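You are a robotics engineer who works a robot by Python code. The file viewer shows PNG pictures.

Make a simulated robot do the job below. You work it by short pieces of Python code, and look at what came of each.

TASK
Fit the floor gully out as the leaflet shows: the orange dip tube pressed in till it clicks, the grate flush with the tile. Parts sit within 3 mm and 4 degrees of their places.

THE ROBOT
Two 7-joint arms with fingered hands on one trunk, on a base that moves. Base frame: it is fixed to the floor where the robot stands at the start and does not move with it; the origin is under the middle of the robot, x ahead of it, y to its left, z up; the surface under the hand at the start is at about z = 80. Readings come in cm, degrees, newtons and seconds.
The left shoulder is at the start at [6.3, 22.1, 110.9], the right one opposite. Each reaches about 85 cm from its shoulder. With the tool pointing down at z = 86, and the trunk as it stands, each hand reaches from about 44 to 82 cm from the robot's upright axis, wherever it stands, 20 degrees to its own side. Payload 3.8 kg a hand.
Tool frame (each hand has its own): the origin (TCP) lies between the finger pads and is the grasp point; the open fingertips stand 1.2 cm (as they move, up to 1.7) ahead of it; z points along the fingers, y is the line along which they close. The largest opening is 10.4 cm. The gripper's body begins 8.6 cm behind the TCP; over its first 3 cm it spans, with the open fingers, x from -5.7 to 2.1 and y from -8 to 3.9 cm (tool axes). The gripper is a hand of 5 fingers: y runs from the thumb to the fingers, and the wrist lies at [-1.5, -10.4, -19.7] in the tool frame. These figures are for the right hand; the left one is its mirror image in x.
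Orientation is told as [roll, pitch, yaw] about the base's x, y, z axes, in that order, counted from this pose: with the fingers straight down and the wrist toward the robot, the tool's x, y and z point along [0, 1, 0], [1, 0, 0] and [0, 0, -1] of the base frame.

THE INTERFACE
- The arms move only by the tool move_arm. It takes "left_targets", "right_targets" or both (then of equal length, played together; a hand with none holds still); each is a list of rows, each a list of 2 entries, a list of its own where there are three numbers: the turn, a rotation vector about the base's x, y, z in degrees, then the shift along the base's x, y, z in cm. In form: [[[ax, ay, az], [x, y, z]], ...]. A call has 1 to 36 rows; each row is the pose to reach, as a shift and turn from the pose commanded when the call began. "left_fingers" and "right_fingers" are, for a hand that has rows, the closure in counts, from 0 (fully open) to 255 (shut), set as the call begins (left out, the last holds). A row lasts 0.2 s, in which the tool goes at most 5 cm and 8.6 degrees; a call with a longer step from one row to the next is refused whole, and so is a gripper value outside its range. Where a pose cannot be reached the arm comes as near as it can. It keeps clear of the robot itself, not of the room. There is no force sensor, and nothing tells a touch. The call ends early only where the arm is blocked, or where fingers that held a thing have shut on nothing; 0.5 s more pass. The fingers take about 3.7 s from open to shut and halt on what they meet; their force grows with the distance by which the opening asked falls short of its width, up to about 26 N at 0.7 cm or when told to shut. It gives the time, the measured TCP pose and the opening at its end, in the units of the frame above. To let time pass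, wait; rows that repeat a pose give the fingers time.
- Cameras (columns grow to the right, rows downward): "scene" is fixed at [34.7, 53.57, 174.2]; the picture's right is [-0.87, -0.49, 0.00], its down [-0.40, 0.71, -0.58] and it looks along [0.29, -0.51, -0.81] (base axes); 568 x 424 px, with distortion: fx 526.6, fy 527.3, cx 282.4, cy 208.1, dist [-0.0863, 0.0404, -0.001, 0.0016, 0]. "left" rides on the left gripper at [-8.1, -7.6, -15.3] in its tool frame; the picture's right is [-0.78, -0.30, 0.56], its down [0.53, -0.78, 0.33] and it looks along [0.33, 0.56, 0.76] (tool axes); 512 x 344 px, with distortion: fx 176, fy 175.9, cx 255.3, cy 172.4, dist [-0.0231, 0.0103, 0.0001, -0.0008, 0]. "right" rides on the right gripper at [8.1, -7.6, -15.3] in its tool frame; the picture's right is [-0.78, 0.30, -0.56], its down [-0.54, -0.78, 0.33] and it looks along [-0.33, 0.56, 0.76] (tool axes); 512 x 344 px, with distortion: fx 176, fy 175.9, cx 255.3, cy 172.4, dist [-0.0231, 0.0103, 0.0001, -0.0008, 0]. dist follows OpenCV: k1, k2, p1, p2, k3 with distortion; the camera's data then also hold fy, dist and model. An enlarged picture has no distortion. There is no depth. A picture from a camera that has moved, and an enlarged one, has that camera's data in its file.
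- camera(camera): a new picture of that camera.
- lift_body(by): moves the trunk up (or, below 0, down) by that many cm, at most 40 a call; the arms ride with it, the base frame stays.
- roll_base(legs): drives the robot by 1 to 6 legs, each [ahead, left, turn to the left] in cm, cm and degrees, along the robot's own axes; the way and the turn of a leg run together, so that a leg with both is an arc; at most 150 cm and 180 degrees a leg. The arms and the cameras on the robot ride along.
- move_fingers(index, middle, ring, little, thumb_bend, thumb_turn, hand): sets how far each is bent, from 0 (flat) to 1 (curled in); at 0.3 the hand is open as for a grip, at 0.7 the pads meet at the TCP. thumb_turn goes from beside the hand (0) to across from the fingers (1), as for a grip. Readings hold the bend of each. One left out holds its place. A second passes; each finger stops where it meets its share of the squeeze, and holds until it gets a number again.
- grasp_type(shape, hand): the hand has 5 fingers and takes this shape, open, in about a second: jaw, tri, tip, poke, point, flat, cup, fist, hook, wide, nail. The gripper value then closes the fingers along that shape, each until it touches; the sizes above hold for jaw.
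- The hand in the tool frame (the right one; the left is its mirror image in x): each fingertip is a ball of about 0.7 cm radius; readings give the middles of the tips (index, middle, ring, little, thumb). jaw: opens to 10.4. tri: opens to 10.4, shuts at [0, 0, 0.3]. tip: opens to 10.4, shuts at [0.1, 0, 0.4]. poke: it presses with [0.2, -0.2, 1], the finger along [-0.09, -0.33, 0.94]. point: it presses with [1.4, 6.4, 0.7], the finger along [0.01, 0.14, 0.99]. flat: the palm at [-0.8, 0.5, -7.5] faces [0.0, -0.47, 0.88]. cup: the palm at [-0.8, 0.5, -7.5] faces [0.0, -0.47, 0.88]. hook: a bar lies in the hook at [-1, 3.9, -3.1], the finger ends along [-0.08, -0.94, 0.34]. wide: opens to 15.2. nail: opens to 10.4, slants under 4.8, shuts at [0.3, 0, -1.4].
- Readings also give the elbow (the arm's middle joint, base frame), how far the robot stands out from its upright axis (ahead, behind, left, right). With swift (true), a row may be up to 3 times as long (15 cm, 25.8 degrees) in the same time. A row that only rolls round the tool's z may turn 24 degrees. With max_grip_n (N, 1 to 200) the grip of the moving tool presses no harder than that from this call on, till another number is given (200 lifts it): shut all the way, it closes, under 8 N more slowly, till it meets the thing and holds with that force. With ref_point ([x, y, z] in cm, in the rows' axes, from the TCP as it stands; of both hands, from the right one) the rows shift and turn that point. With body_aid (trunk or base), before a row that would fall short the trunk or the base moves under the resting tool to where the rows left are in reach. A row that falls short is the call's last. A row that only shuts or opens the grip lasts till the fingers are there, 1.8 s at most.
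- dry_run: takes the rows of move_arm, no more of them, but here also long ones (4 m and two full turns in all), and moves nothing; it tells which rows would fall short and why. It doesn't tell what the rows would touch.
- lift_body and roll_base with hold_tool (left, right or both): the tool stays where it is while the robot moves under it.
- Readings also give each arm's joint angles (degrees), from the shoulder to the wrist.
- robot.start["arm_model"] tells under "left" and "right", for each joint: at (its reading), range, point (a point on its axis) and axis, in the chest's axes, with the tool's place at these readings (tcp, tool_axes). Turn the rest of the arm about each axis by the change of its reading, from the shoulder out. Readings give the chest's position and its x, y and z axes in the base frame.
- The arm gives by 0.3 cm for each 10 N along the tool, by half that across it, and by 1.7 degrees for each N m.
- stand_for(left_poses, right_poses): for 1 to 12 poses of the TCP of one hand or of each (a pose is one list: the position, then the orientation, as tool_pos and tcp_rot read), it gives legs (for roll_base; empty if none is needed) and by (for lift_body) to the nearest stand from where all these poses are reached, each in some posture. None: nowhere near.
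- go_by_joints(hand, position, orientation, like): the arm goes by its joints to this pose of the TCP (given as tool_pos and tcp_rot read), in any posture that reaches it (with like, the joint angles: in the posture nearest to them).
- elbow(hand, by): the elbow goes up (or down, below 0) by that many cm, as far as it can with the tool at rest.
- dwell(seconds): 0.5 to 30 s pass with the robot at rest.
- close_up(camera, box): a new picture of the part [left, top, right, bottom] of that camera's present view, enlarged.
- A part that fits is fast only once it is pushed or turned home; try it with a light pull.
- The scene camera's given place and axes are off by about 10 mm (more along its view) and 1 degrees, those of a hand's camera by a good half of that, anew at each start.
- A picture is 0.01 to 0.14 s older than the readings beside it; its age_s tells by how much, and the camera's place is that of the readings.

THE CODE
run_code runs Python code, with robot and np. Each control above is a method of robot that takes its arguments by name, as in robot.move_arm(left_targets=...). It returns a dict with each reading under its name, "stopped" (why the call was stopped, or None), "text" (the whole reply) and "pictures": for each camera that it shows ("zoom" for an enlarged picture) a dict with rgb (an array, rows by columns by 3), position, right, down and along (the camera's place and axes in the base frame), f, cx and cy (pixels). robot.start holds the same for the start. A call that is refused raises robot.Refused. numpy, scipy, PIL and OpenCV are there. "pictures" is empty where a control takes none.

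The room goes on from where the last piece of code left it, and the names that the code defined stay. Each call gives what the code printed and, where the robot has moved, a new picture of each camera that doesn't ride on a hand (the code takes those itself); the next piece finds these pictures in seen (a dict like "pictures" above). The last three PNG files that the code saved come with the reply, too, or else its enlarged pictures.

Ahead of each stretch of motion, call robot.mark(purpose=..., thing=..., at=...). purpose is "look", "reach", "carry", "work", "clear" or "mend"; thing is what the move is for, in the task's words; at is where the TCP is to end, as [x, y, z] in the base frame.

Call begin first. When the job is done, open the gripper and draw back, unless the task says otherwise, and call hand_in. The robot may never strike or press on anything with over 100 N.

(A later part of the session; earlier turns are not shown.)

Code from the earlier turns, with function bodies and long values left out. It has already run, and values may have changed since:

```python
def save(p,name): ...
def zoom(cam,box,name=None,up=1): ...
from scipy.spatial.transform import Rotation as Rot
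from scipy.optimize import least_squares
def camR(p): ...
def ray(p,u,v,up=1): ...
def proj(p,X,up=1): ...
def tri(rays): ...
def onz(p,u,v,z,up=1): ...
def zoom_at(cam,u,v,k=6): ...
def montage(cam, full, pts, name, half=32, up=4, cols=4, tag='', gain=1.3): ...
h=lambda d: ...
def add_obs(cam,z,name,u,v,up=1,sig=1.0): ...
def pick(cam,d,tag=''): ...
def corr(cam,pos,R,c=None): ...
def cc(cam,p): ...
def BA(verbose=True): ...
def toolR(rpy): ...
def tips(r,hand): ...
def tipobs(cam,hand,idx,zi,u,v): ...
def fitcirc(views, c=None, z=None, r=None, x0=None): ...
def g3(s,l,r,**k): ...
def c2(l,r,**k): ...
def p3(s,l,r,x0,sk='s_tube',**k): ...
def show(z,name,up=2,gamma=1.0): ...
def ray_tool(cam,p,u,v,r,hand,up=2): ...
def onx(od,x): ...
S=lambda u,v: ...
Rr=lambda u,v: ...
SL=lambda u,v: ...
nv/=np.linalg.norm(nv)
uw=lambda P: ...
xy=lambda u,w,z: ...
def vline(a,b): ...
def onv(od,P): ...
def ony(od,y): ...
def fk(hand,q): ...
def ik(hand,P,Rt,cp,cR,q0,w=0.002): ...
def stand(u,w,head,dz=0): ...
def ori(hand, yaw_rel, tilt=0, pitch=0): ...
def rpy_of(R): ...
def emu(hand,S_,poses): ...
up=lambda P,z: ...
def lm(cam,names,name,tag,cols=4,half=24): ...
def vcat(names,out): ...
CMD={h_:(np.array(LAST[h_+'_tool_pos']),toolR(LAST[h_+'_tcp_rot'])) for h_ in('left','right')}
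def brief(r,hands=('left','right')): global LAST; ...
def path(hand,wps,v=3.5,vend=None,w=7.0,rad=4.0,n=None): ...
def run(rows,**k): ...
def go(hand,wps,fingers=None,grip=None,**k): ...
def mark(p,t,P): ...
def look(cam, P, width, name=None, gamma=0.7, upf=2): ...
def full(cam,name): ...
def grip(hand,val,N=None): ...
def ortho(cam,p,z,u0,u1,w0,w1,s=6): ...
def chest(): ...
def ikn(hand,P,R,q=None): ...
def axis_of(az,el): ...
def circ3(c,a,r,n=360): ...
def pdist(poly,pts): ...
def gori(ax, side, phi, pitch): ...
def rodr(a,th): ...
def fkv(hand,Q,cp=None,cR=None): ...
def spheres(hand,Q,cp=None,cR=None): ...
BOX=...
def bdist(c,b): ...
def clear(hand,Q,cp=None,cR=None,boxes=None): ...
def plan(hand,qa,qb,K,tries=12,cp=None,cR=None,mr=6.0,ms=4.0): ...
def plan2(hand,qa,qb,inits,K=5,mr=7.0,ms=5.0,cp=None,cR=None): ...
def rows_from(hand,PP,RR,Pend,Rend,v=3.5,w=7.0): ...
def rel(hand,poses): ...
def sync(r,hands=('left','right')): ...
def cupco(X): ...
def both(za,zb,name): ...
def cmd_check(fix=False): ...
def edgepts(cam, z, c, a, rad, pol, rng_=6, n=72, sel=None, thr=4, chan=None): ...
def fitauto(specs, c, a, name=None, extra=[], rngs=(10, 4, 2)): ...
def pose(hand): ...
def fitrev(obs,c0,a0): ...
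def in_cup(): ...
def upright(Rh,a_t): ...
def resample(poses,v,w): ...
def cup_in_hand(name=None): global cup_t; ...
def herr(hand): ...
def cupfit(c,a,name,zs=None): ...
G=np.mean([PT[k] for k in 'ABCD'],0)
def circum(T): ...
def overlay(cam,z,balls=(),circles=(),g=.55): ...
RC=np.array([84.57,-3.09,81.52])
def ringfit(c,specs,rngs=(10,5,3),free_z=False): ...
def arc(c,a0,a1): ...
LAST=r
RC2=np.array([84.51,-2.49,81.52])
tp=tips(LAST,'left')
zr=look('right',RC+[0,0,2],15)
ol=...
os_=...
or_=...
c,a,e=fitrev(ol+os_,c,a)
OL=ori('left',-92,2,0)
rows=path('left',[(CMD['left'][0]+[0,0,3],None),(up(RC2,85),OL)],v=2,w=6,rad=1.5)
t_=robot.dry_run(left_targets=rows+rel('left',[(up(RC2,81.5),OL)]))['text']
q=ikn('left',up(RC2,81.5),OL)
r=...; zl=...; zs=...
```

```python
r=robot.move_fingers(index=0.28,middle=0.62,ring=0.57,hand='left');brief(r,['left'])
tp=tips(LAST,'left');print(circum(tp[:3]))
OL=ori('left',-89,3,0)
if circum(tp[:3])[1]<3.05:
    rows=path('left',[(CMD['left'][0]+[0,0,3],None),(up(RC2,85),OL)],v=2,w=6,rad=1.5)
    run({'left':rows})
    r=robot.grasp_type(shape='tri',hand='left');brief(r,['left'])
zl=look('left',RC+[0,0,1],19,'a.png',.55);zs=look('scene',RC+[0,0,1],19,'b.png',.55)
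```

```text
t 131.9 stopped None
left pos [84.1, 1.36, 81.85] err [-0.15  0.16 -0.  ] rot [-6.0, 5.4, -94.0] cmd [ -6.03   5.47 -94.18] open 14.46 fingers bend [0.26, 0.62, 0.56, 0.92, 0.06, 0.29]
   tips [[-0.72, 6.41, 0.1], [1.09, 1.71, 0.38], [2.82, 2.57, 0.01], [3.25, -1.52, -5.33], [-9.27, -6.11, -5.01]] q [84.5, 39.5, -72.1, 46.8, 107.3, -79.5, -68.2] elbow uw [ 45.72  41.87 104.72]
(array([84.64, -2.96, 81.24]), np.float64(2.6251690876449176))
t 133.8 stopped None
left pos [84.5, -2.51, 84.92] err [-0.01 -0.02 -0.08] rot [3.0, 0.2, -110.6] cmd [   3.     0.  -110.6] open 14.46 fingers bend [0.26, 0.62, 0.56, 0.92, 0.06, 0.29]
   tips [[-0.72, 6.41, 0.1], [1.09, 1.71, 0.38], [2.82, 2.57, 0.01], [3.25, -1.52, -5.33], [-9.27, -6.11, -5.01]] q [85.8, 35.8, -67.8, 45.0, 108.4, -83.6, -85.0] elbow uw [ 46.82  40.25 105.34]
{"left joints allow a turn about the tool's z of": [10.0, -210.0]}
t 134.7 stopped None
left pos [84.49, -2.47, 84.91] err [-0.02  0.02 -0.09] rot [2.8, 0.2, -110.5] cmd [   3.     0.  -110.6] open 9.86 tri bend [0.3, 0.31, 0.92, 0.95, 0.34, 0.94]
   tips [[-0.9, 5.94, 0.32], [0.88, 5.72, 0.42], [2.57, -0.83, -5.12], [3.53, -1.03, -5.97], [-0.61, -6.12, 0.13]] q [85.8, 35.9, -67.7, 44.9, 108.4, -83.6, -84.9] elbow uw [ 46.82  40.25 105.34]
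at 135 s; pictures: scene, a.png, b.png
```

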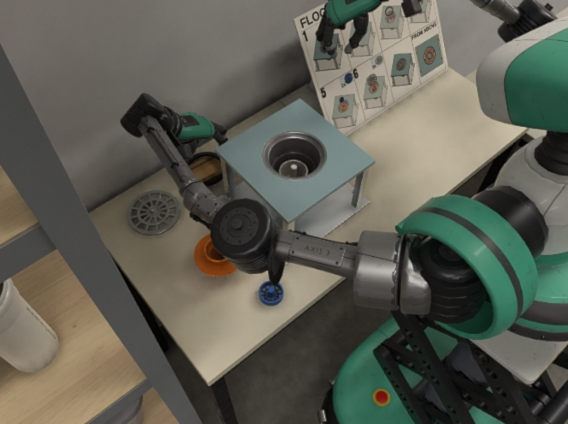

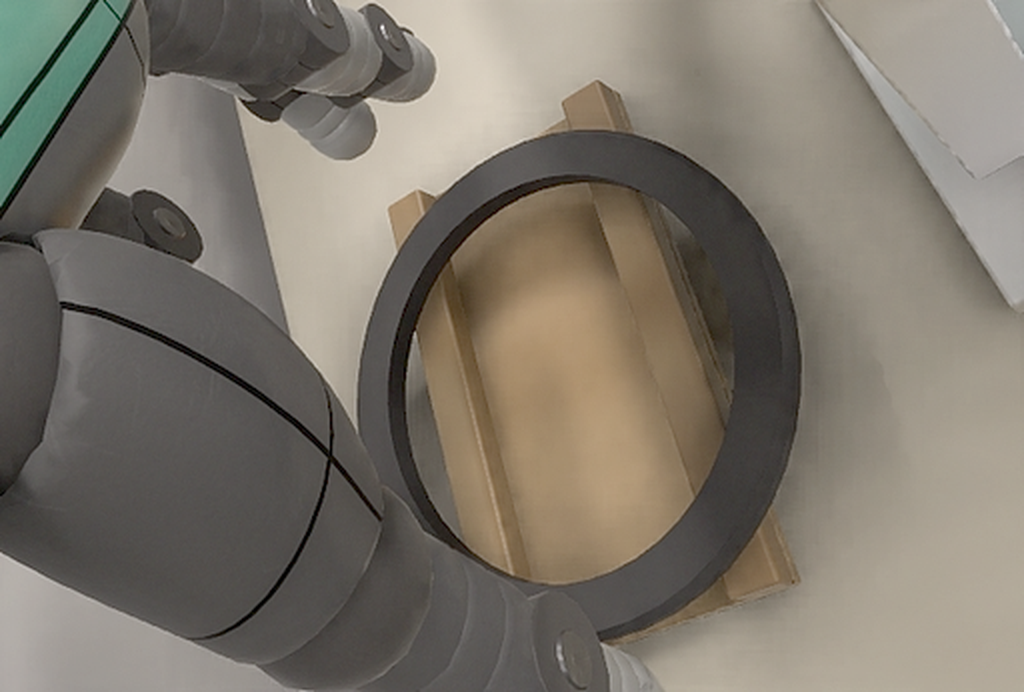

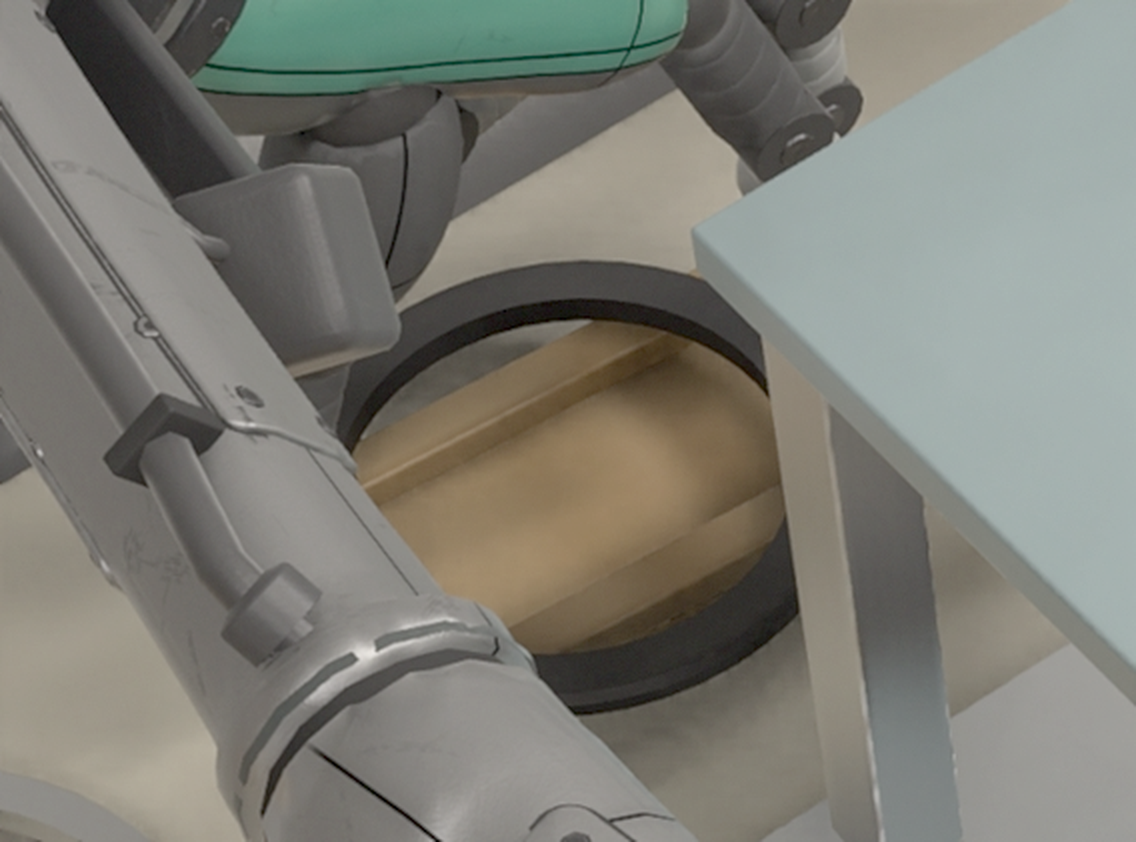

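```python
c1,e=fitcirc([('left',zl,2,[(580,175),(387,400),(550,584),(733,340),(680,218),(695,493),(450,235)])],z=81.52,r=3.9,x0=[*RC,3.9]);print(c1,e)
c2_,e=fitcirc([('scene',zs,2,[(580,298),(560,653),(700,620),(780,525),(420,350),(700,325)])],z=81.52,r=3.9,x0=[*RC,3.9]);print(c2_,e)
q=cc('left',zl);print('rails',[uw(onz(q,*p,80.95,2)) for p in[(562,103),(417,191),(735,598),(515,572)]],uw(c1[:3]))
RC3=(c1[:3]*2+c2_[:3])/3
OL=ori('left',-94,3,-1)
Tp=np.array([[-0.87,5.9,0.32],[0.87,5.9,0.42],[0,-5.97,0.2]]);W_=Tp@OL.T;print(W_[:,2])
P=up(RC3,81.13)-circum(W_)[0]
mark('reach','black sealing ring',P)
e_=np.array([-0.02,0.05,-0.05])
rows=path('left',[(P-e_+[0,0,1.5],OL),(P-e_,OL)],v=.9,rad=.5);t_=robot.dry_run(left_targets=rows)['text'];print(t_)
if t_.startswith('every'):
    run({'left':rows},left_fingers=0)
    tp=tips(LAST,'left')[[0,1,4]];print(tp[:,2],np.linalg.norm((tp-RC3)[:,:2],axis=1))
    zl=look('left',RC3,22);zs=look('scene',RC3+[0,0,1],17)
    overlay('left',zl,tp,[(RC3,3.9),(RC3-[0,0,.12],4.9)]).save('a.png');overlay('scene',zs,tp,[(RC3,3.9),(RC3-[0,0,.12],4.9)]).save('b.png')
```

```text
[84.73 -2.82 81.52  3.9 ] 0.028
[84.57 -2.76 81.52  3.9 ] 0.052
rails [array([77.49, 23.32, 80.95]), array([81.58, 22.99, 80.95]), array([78.22, 33.6 , 80.95]), array([82.17, 31.6 , 80.95])] [79.82 28.57 81.52]
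[-0.47 -0.48 -0.1 ]
every row is in reach
left fingertips at the last pose, as now bent (base frame): [[81.3, -7.8, 81.1], [83.0, -8.5, 81.1], [87.0, -3.2, 86.8], [87.9, -3.4, 87.7], [86.7, 2.9, 81.5]]
t 136.5 stopped None
left pos [84.68, -2.83, 81.51] err [ 0.    0.02 -0.02] rot [2.5, 0.7, -115.1] cmd [   3.      1.   -115.55] open 10.34 tri bend [0.3, 0.3, 0.95, 0.96, 0.3, 0.97]
   tips [[-0.9, 5.94, 0.32], [0.82, 5.93, 0.37], [2.48, -0.69, -5.52], [3.5, -0.81, -6.14], [0.08, -5.9, 0.19]] q [84.9, 29.3, -67.9, 33.9, 107.1, -85.4, -94.4] elbow uw [ 48.31  37.35 104.4 ]
{"left joints allow a turn about the tool's z of": [0.0, -210.0]}
[81.08 81.1  81.4 ] [6.02 6.01 5.88]
at 137 s; pictures: scene, a.png, b.png
```

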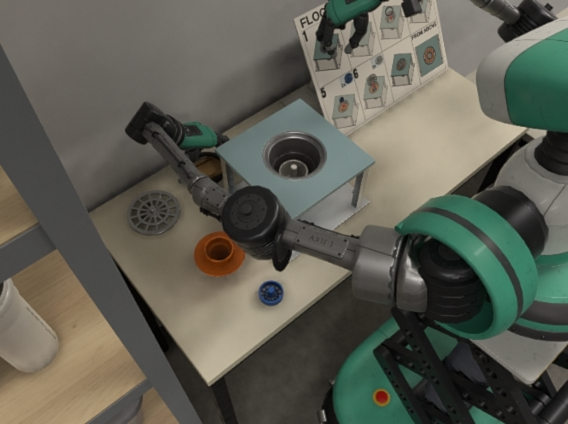

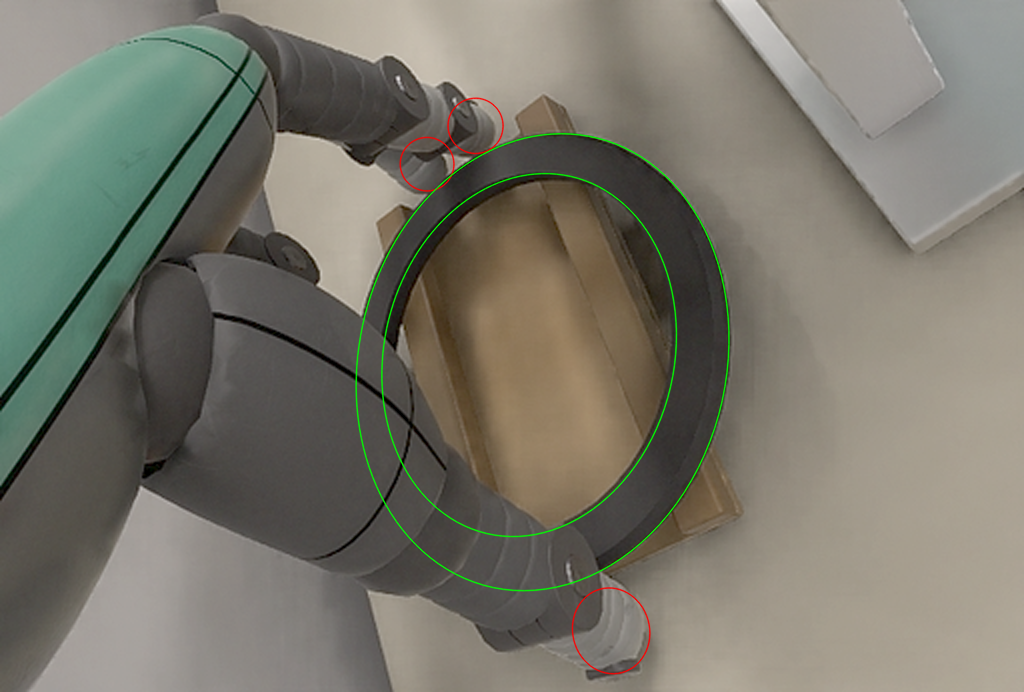

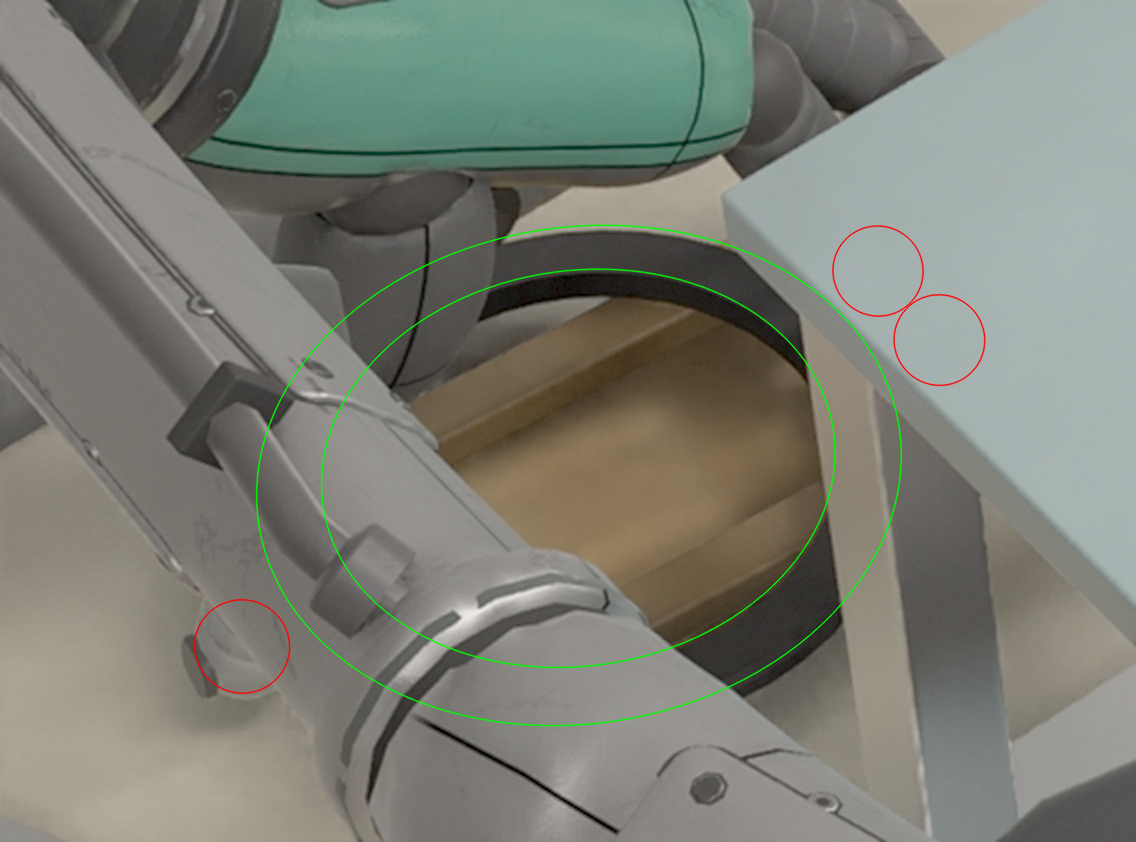

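```python
OL=ori('left',-94,3,0.5)
P=CMD['left'][0]-[0,0,.14]
run({'left':rel('left',[(P,OL)])})
tp=tips(LAST,'left')[[0,1,4]];print(tp[:,2])
grip('left',255,4)
BL2=[200,145,380,280]
za=zoom('left',BL2)
mark('carry','black sealing ring',up(G,96.6))
go('left',[(CMD['left'][0]+[0,0,1.0],None)],v=.5)
zb=zoom('left',BL2);both(za,zb,'a.png')
r=robot.dwell(seconds=2);brief(r,['left'])
zc=zoom('left',BL2);both(zb,zc,'b.png');show(zc,'c.png',2,.55)
```

```text
t 137.2 stopped None
left pos [84.72, -2.76, 81.28] err [ 0.04  0.09 -0.11] rot [2.7, -0.7, -115.6] cmd [   3.     -0.5  -115.63] open 10.34 tri bend [0.3, 0.3, 0.95, 0.96, 0.3, 0.97]
   tips [[-0.9, 5.94, 0.32], [0.82, 5.93, 0.37], [2.48, -0.69, -5.52], [3.5, -0.81, -6.14], [0.08, -5.9, 0.19]] q [84.7, 28.7, -67.2, 31.9, 107.9, -86.1, -96.5] elbow uw [ 48.22  37.27 104.32]
{"left joints allow a turn about the tool's z of": [0.0, -210.0]}
[80.99 81.02 81.02]
t 138.6 stopped None
left pos [84.77, -2.87, 81.31] err [ 0.09 -0.02 -0.08] rot [2.8, -0.7, -115.6] cmd [   3.     -0.5  -115.63] open 9.35 tri bend [0.33, 0.36, 0.98, 0.99, 0.34, 0.98]
   tips [[-0.99, 5.36, 0.47], [0.79, 5.17, 0.38], [2.54, -0.79, -6.07], [3.61, -0.82, -6.67], [-0.02, -5.7, 0.24]] q [84.7, 28.7, -67.1, 31.9, 108.0, -86.1, -96.5] elbow uw [ 48.22  37.27 104.32]
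{"left joints allow a turn about the tool's z of": [0.0, -210.0]}
t 139.8 stopped None
left pos [84.78, -2.82, 82.37] err [ 0.1   0.03 -0.02] rot [2.9, -0.6, -115.6] cmd [   3.     -0.5  -115.63] open 9.34 tri bend [0.33, 0.36, 1.0, 1.0, 0.34, 0.98]
   tips [[-0.88, 5.29, 0.4], [0.94, 5.12, 0.45], [2.52, -0.61, -6.25], [3.69, -0.6, -6.79], [-0.02, -5.7, 0.24]] q [85.4, 29.2, -66.9, 32.9, 107.7, -86.8, -95.4] elbow uw [ 48.6   37.61 104.91]
{"left joints allow a turn about the tool's z of": [0.0, -210.0]}
t 141.8 stopped None
left pos [84.78, -2.82, 82.37] err [ 0.1   0.03 -0.02] rot [2.8, -0.6, -115.7] cmd [   3.     -0.5  -115.63] open 9.34 tri bend [0.33, 0.36, 1.0, 1.0, 0.35, 0.98]
   tips [[-0.89, 5.42, 0.41], [0.94, 5.12, 0.45], [2.52, -0.61, -6.25], [3.69, -0.6, -6.79], [-0.01, -5.6, 0.13]] q [85.4, 29.2, -66.9, 32.9, 107.7, -86.8, -95.4] elbow uw [ 48.6   37.61 104.91]
at 142 s; pictures: scene, a.png, b.png, c.png
```

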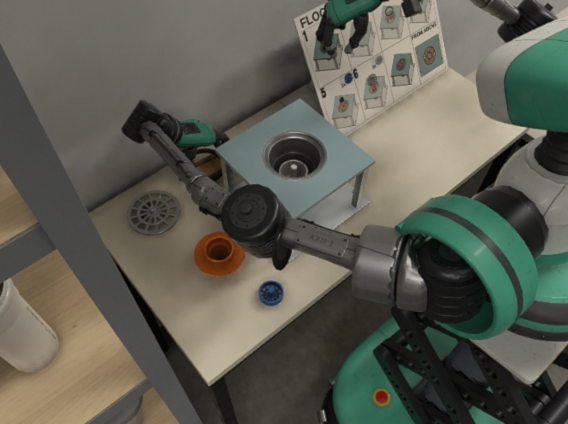

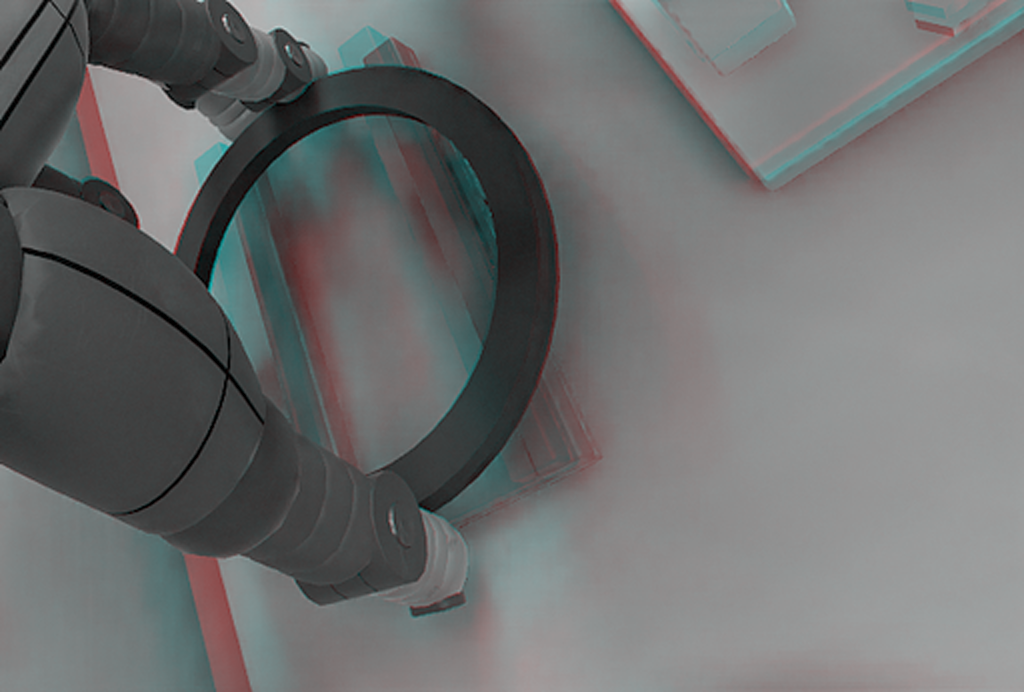

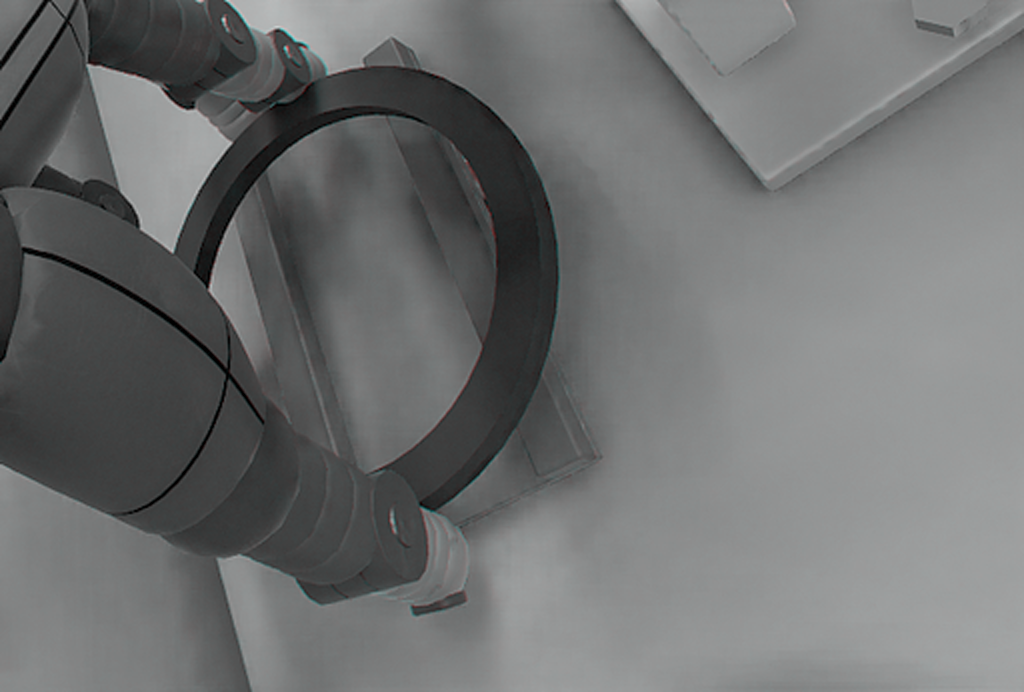

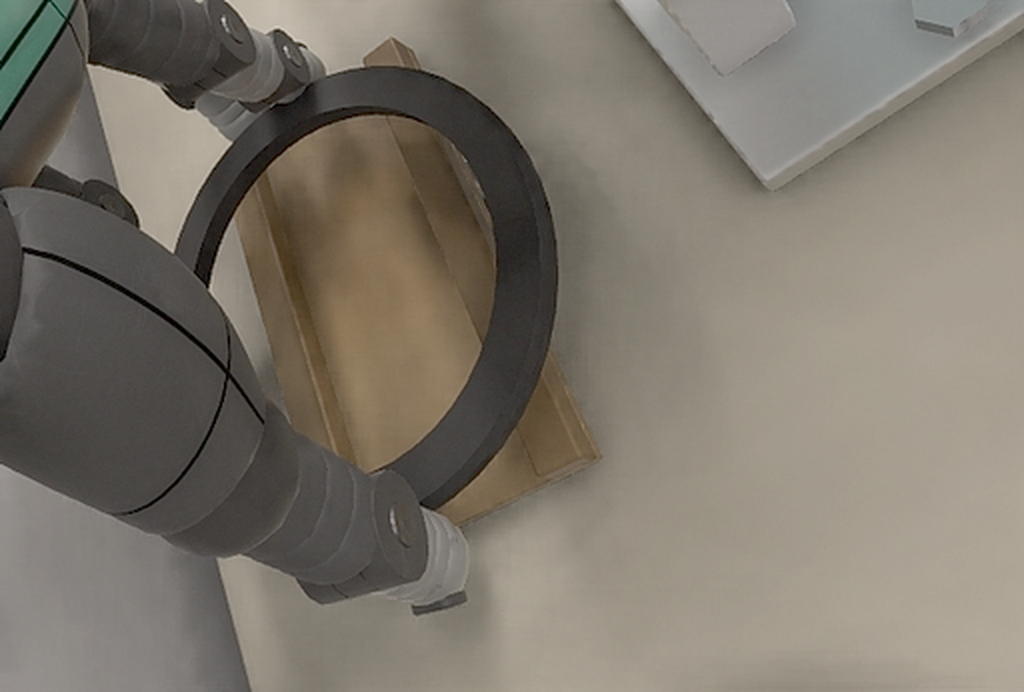

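```python
p,R=pose('left')
c,a,e=fitrev([('left',zc,2,0,3.9,[(370,105),(498,260),(470,165),(465,385),(410,452),(250,170),(200,255)]),('left',zc,2,-.12,4.9,[(385,66),(185,225),(290,95)]),('left',zc,2,-.48,4.9,[(559,270),(520,430),(530,160)])],RC3+[0,0,1],np.array([0,0,1.]));print(c,a,e)
ring_t=(R.T@(RC3+[0,0,1]-p),R.T@np.array([0,0,1.]))
OL2=ori('left',-72,3,0.5)
PG=up(G,98)-OL2@ring_t[0]
rows=path('left',[(up(CMD['left'][0],99.5),OL),(up(PG,99.2),OL2),(PG,OL2)],v=2.2,rad=2.5);t_=robot.dry_run(left_targets=rows)['text'];print(len(rows),t_)
if t_.startswith('every'):
    run({'left':rows})
    zd=zoom('left',BL2);both(zc,zd,'a.png')
    zr=look('right',up(G,97),22,'b.png',.6);zs=look('scene',up(G,97),18,'c.png',.6)
```

```text
[84.83 -2.79 82.66] [-0.03 -0.02  1.  ] 0.015
21 every row is in reach
left fingertips at the last pose, as now bent (base frame): [[62.5, -10.3, 97.5], [64.3, -10.2, 97.6], [65.9, -4.4, 104.2], [67.1, -4.5, 104.8], [64.1, 0.7, 97.6]]
t 146.5 stopped None
left pos [63.68, -4.9, 97.85] err [-0.05  0.01 -0.  ] rot [2.9, -0.6, -93.4] cmd [  3.    -0.5  -93.63] open 9.46 tri bend [0.33, 0.35, 1.0, 1.0, 0.35, 0.98]
   tips [[-0.91, 5.27, 0.41], [0.9, 5.18, 0.44], [2.52, -0.61, -6.25], [3.69, -0.6, -6.79], [-0.01, -5.6, 0.13]] q [90.2, 68.2, -66.4, 118.3, 105.0, -68.2, -23.7] elbow uw [ 35.36  51.73 109.53]
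{"left joints allow a turn about the tool's z of": [160.0, -200.0]}
at 147 s; pictures: scene, a.png, b.png, c.png
```

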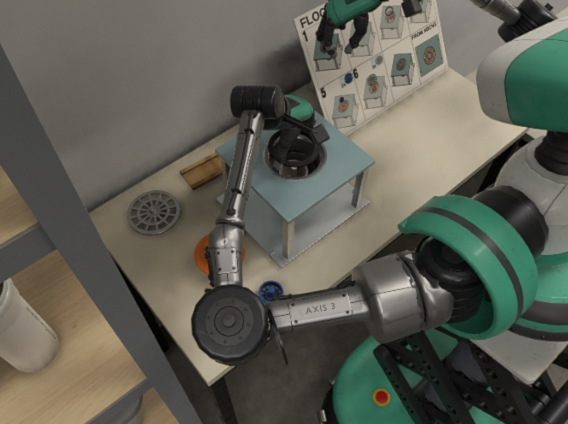

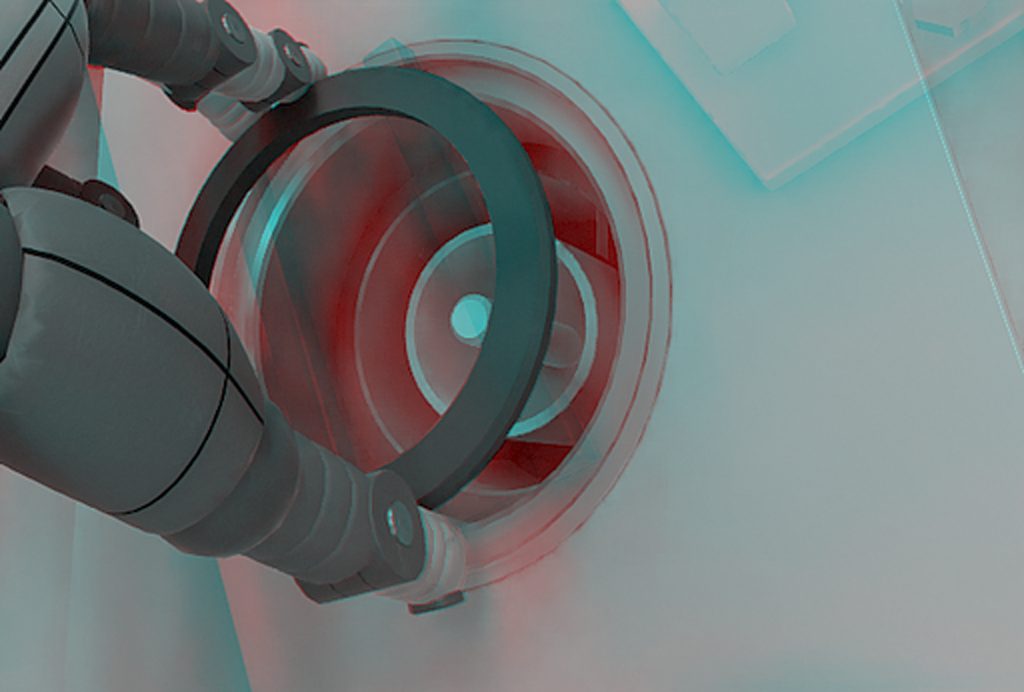

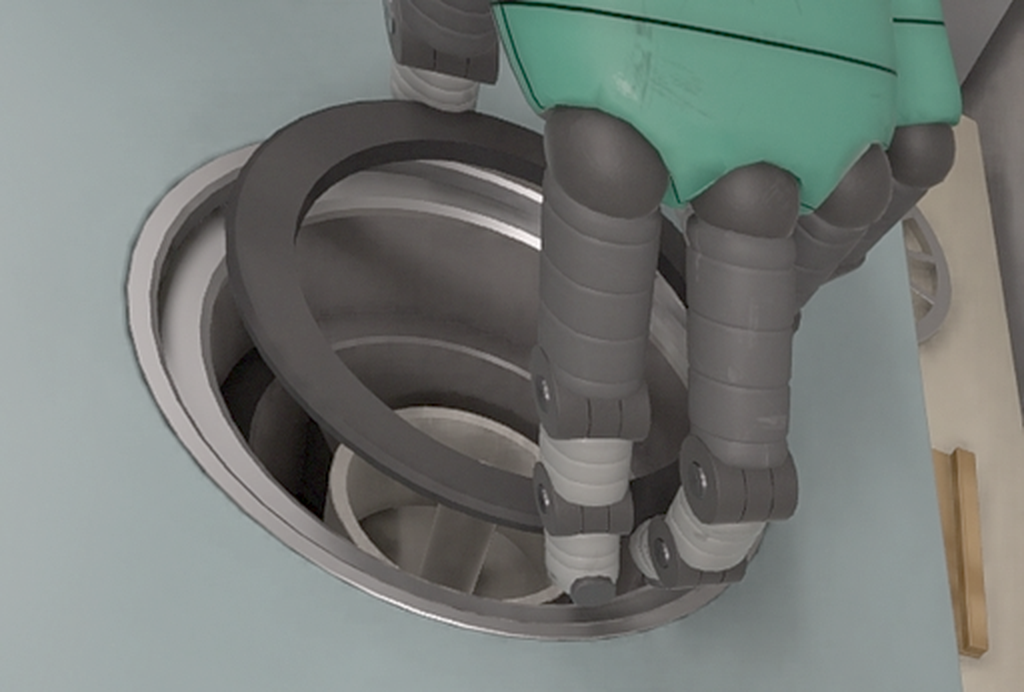

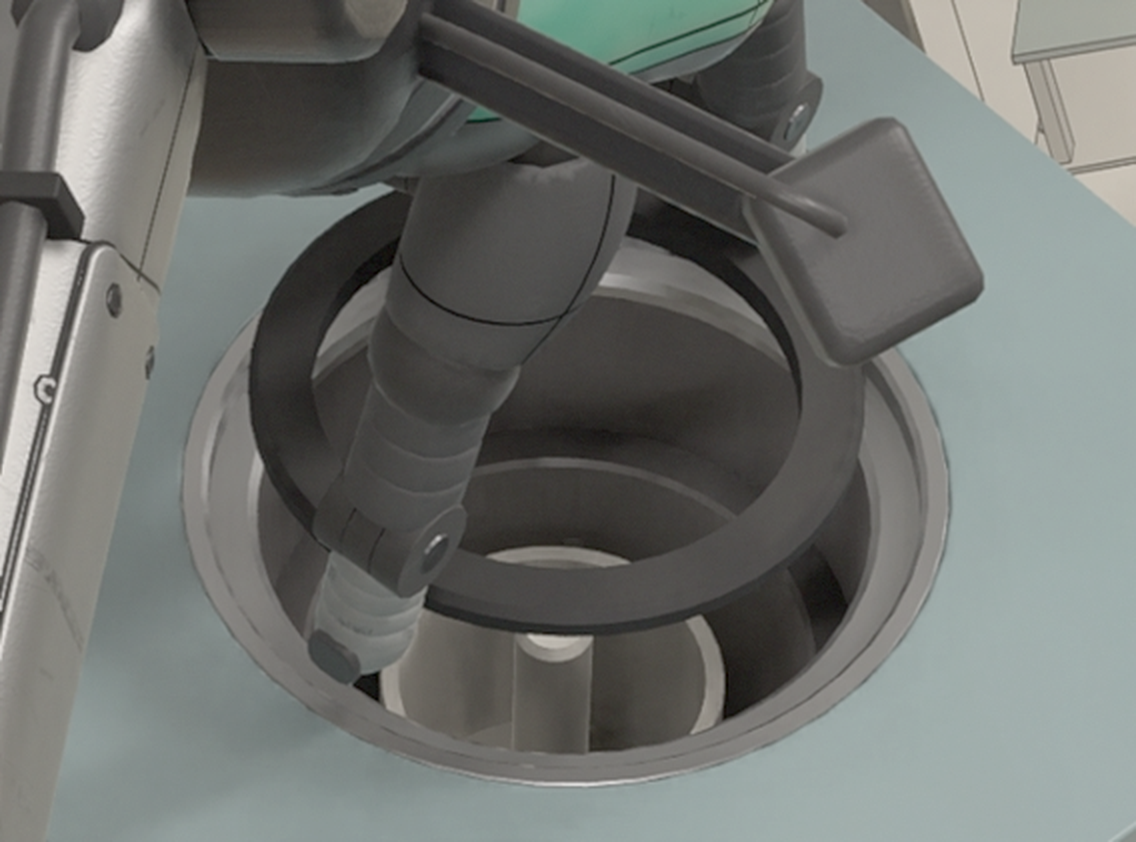

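```python
RIMR=g3([(200,460),(563,177),(926,455),(530,730)],[(137,460),(620,97),(876,275),(400,644)],[(190,275),(425,88),(857,440),(620,622)])[0];print(RIMR,G);RIMR=RIMR[3]
def reg(cam,z,pts=None,up_=2):
    # shift the picture's camera so that the gully's rim lies on G
    c=G.copy()
    if pts is not None: c=fitcirc([(cam,z,up_,pts)],z=G[2],r=RIMR,x0=[*G,RIMR])[0][:3];e=None
    else: c,e,n_=ringfit(c,[(cam,z,0,RIMR,1,None)],chan=True)
    print(cam,'rim offset',c-G,e);z=dict(z);z['position']=np.array(z['position'])-(c-G);return z
zr_=reg('right',zr,[(127,305),(580,640),(330,585),(200,462),(190,175),(700,612)])
zs_=reg('scene',zs,[(181,500),(951,500),(560,786),(300,715),(830,712),(230,345)])
zl_=reg('left',zd,[(672,290),(450,40),(620,130),(600,490),(500,575)])
o_r=[('right',zr_,2,0,3.9,[(430,140),(296,250),(400,418),(500,468),(330,345),(340,162)]),('right',zr_,2,-.1,4.88,[(390,99),(280,128)])]
o_s=[('scene',zs_,2,0,3.9,[(313,385),(801,385),(560,572),(700,540),(770,478),(340,290)]),('scene',zs_,2,-.2,4.9,[(249,380),(863,400)])]
o_l=[('left',zl_,2,0,3.9,[(370,105),(498,260),(470,165),(465,385),(410,452),(250,170),(200,255)])]
for o_ in(o_r+o_s,o_r+o_l,o_r+o_s+o_l):
    c,a,e=fitrev(o_,up(G,98),np.array([0,0,1.]));print(c-G,a,e)
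tp=tips(LAST,'left')[[0,1,4]];print(tp[:,2],np.linalg.norm((tp-c)[:,:2],axis=1))
```

```text
[63.67 -4.97 95.45  6.23] [63.63 -4.93 95.52]
right rim offset [ 0.02 -0.07  0.  ] None
scene rim offset [0.   0.06 0.  ] None
left rim offset [-0.   -0.27  0.  ] None
[0.15 0.1  2.53] [-0.02 -0.02  1.  ] 0.012
[0.18 0.21 2.4 ] [-0.04 -0.03  1.  ] 0.02
[0.15 0.11 2.47] [-0.02 -0.03  1.  ] 0.023
[97.45 97.51 97.66] [5.45 5.33 5.52]
at 147 s; pictures: none, as the robot has not moved
```

```python
def place(hand,c,a,target,gain=1.0):
    v=np.cross(a,[0,0,1])*gain;dR=Rot.from_rotvec(v).as_matrix();p=CMD[hand][0]
    return target+dR@(p-c),dR@CMD[hand][1]
P,R=place('left',c,a,up(G,96.7),.85)
mark('carry','black sealing ring',P)
go('left',[(P,R)],v=.5)
zr=look('right',up(G,96),20);zs=look('scene',up(G,96),17);zd=zoom('left',BL2)
def rimfit(cam,z):
    c=G.copy();q=cc(cam,z)
    for rg_ in(10,4,2):
        pts=edgepts(cam,z,c,np.array([0,0,1.]),RIMR,1,rg_,n=120,thr=1.5,chan=[-1,.5,.5])
        f=lambda x:pdist(proj(q,circ3(np.array([*x,G[2]]),np.array([0,0,1.]),RIMR,180)),pts)*((G-q['position'])@q['along'])/q['f']
        s=least_squares(f,c[:2],loss='cauchy',f_scale=.03);c=np.array([*s.x,G[2]])
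    print(cam,'rim offset',c-G,len(pts),round(float(np.median(np.abs(s.fun))),3));z=dict(z);z['position']=np.array(z['position'])-(c-G);return z
zr_,zs_,zl_=rimfit('right',zr),rimfit('scene',zs),rimfit('left',zd)
C_=[(G,RIMR),(up(G,96.7),3.9),(up(G,96.58),4.9)]
overlay('right',zr_,[],C_).save('a.png');overlay('scene',zs_,[],C_).save('b.png');overlay('left',zl_,[],C_).save('c.png')
```

```text
t 148.4 stopped None
left pos [63.59, -4.88, 96.6] err [0.01 0.14 0.04] rot [2.1, -2.0, -93.5] cmd [  2.22  -2.11 -93.61] open 9.41 tri bend [0.33, 0.35, 1.0, 1.0, 0.35, 0.98]
   tips [[-0.91, 5.27, 0.41], [0.9, 5.18, 0.44], [2.52, -0.61, -6.25], [3.69, -0.6, -6.79], [0.08, -5.54, 0.23]] q [87.9, 69.2, -66.6, 118.9, 105.2, -65.5, -25.0] elbow uw [ 35.28  51.8  109.06]
{"left joints allow a turn about the tool's z of": [160.0, -200.0]}
right rim offset [ 0.06 -0.02  0.  ] 92 0.013
scene rim offset [ 0.02 -0.02  0.  ] 79 0.011
left rim offset [ 0.21 -0.13  0.  ] 84 0.012
at 148 s; pictures: scene, a.png, b.png, c.png
```

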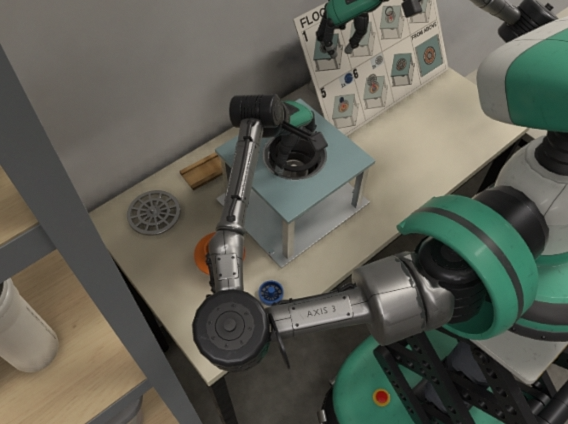

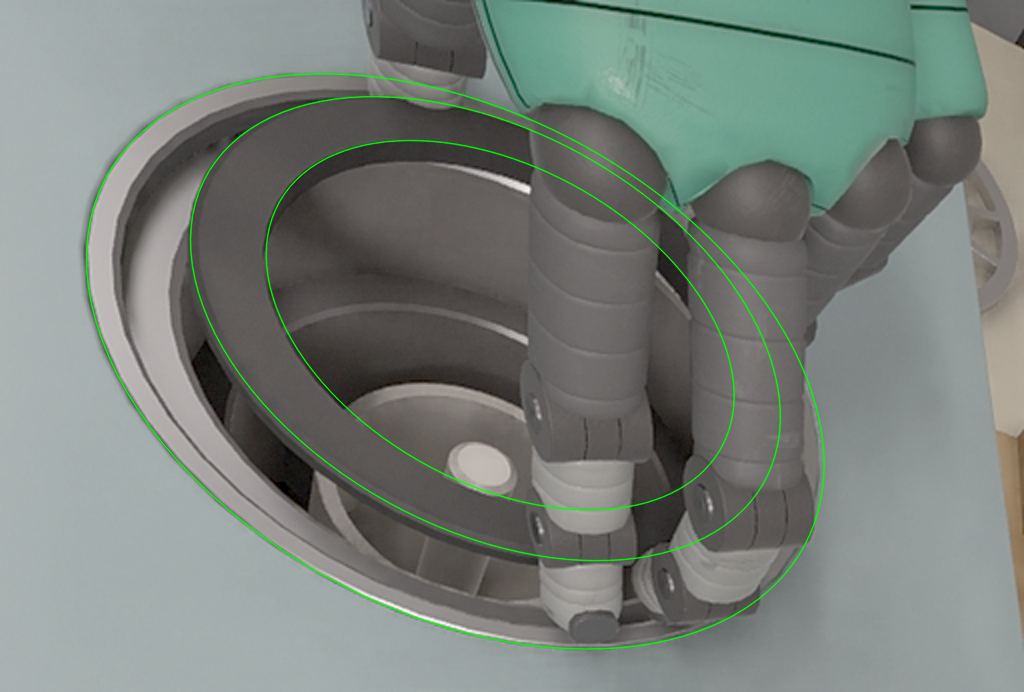

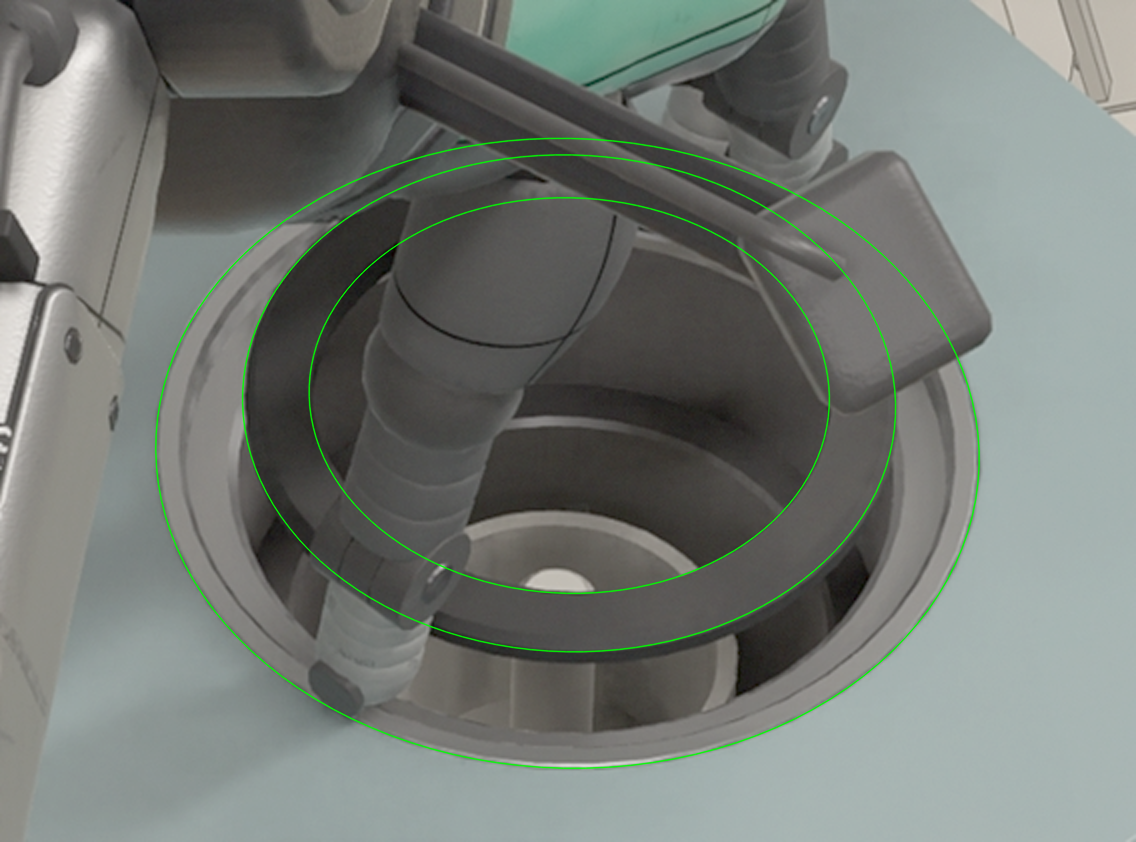

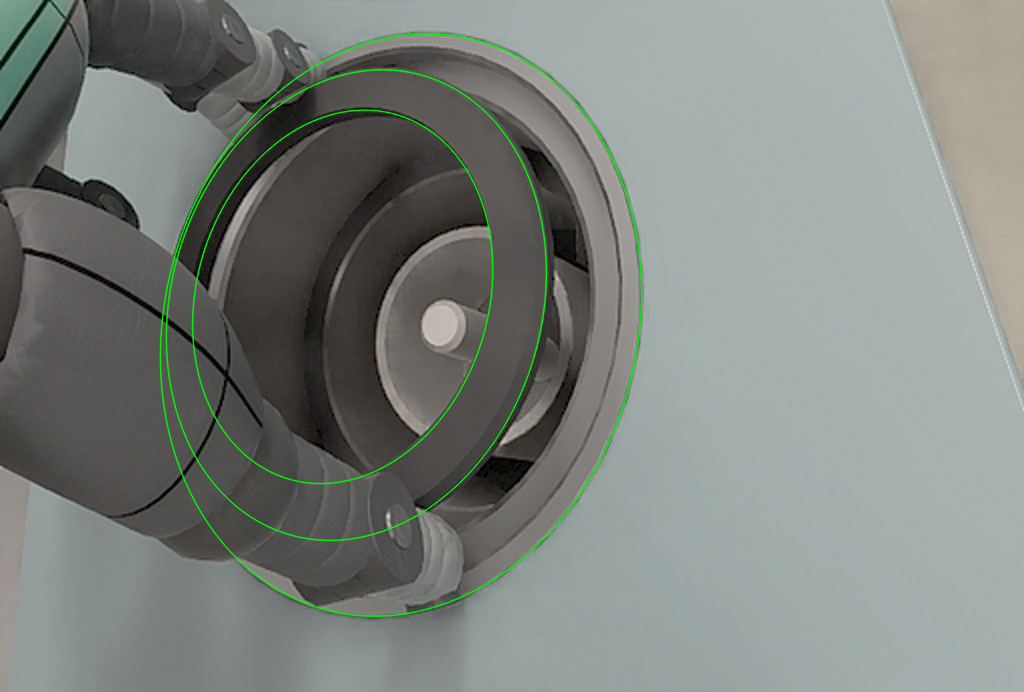

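```python
mark('clear','black sealing ring',CMD['left'][0])
grip('left',0)
zr=look('right',up(G,94),20);zs=look('scene',up(G,94),17);zd=zoom('left',BL2)
zr_,zs_,zl_=rimfit('right',zr),rimfit('scene',zs),rimfit('left',zd)
C_=[(up(G,91.78),3.9)]
overlay('right',zr_,[],C_,.45).save('a.png');overlay('scene',zs_,[],C_,.45).save('b.png');overlay('left',zl_,[],C_,.45).save('c.png')
```

```text
t 153.8 stopped None
left pos [63.61, -4.87, 96.59] err [0.03 0.15 0.03] rot [2.2, -2.1, -93.5] cmd [  2.22  -2.11 -93.61] open 9.29 tri bend [0.33, 0.31, 1.0, 1.0, 0.38, 0.98]
   tips [[-0.74, 5.41, 0.46], [0.9, 5.72, 0.46], [2.52, -0.61, -6.25], [3.69, -0.6, -6.79], [0.01, -5.71, 0.02]] q [87.9, 69.3, -66.6, 118.9, 105.3, -65.3, -25.1] elbow uw [ 34.93  51.82 109.05]
{"left joints allow a turn about the tool's z of": [160.0, -200.0]}
right rim offset [ 0.07 -0.01  0.  ] 77 0.013
scene rim offset [ 0.03 -0.02  0.  ] 77 0.014
left rim offset [ 0.2  -0.14  0.  ] 69 0.011
at 154 s; pictures: scene, a.png, b.png, c.png
```

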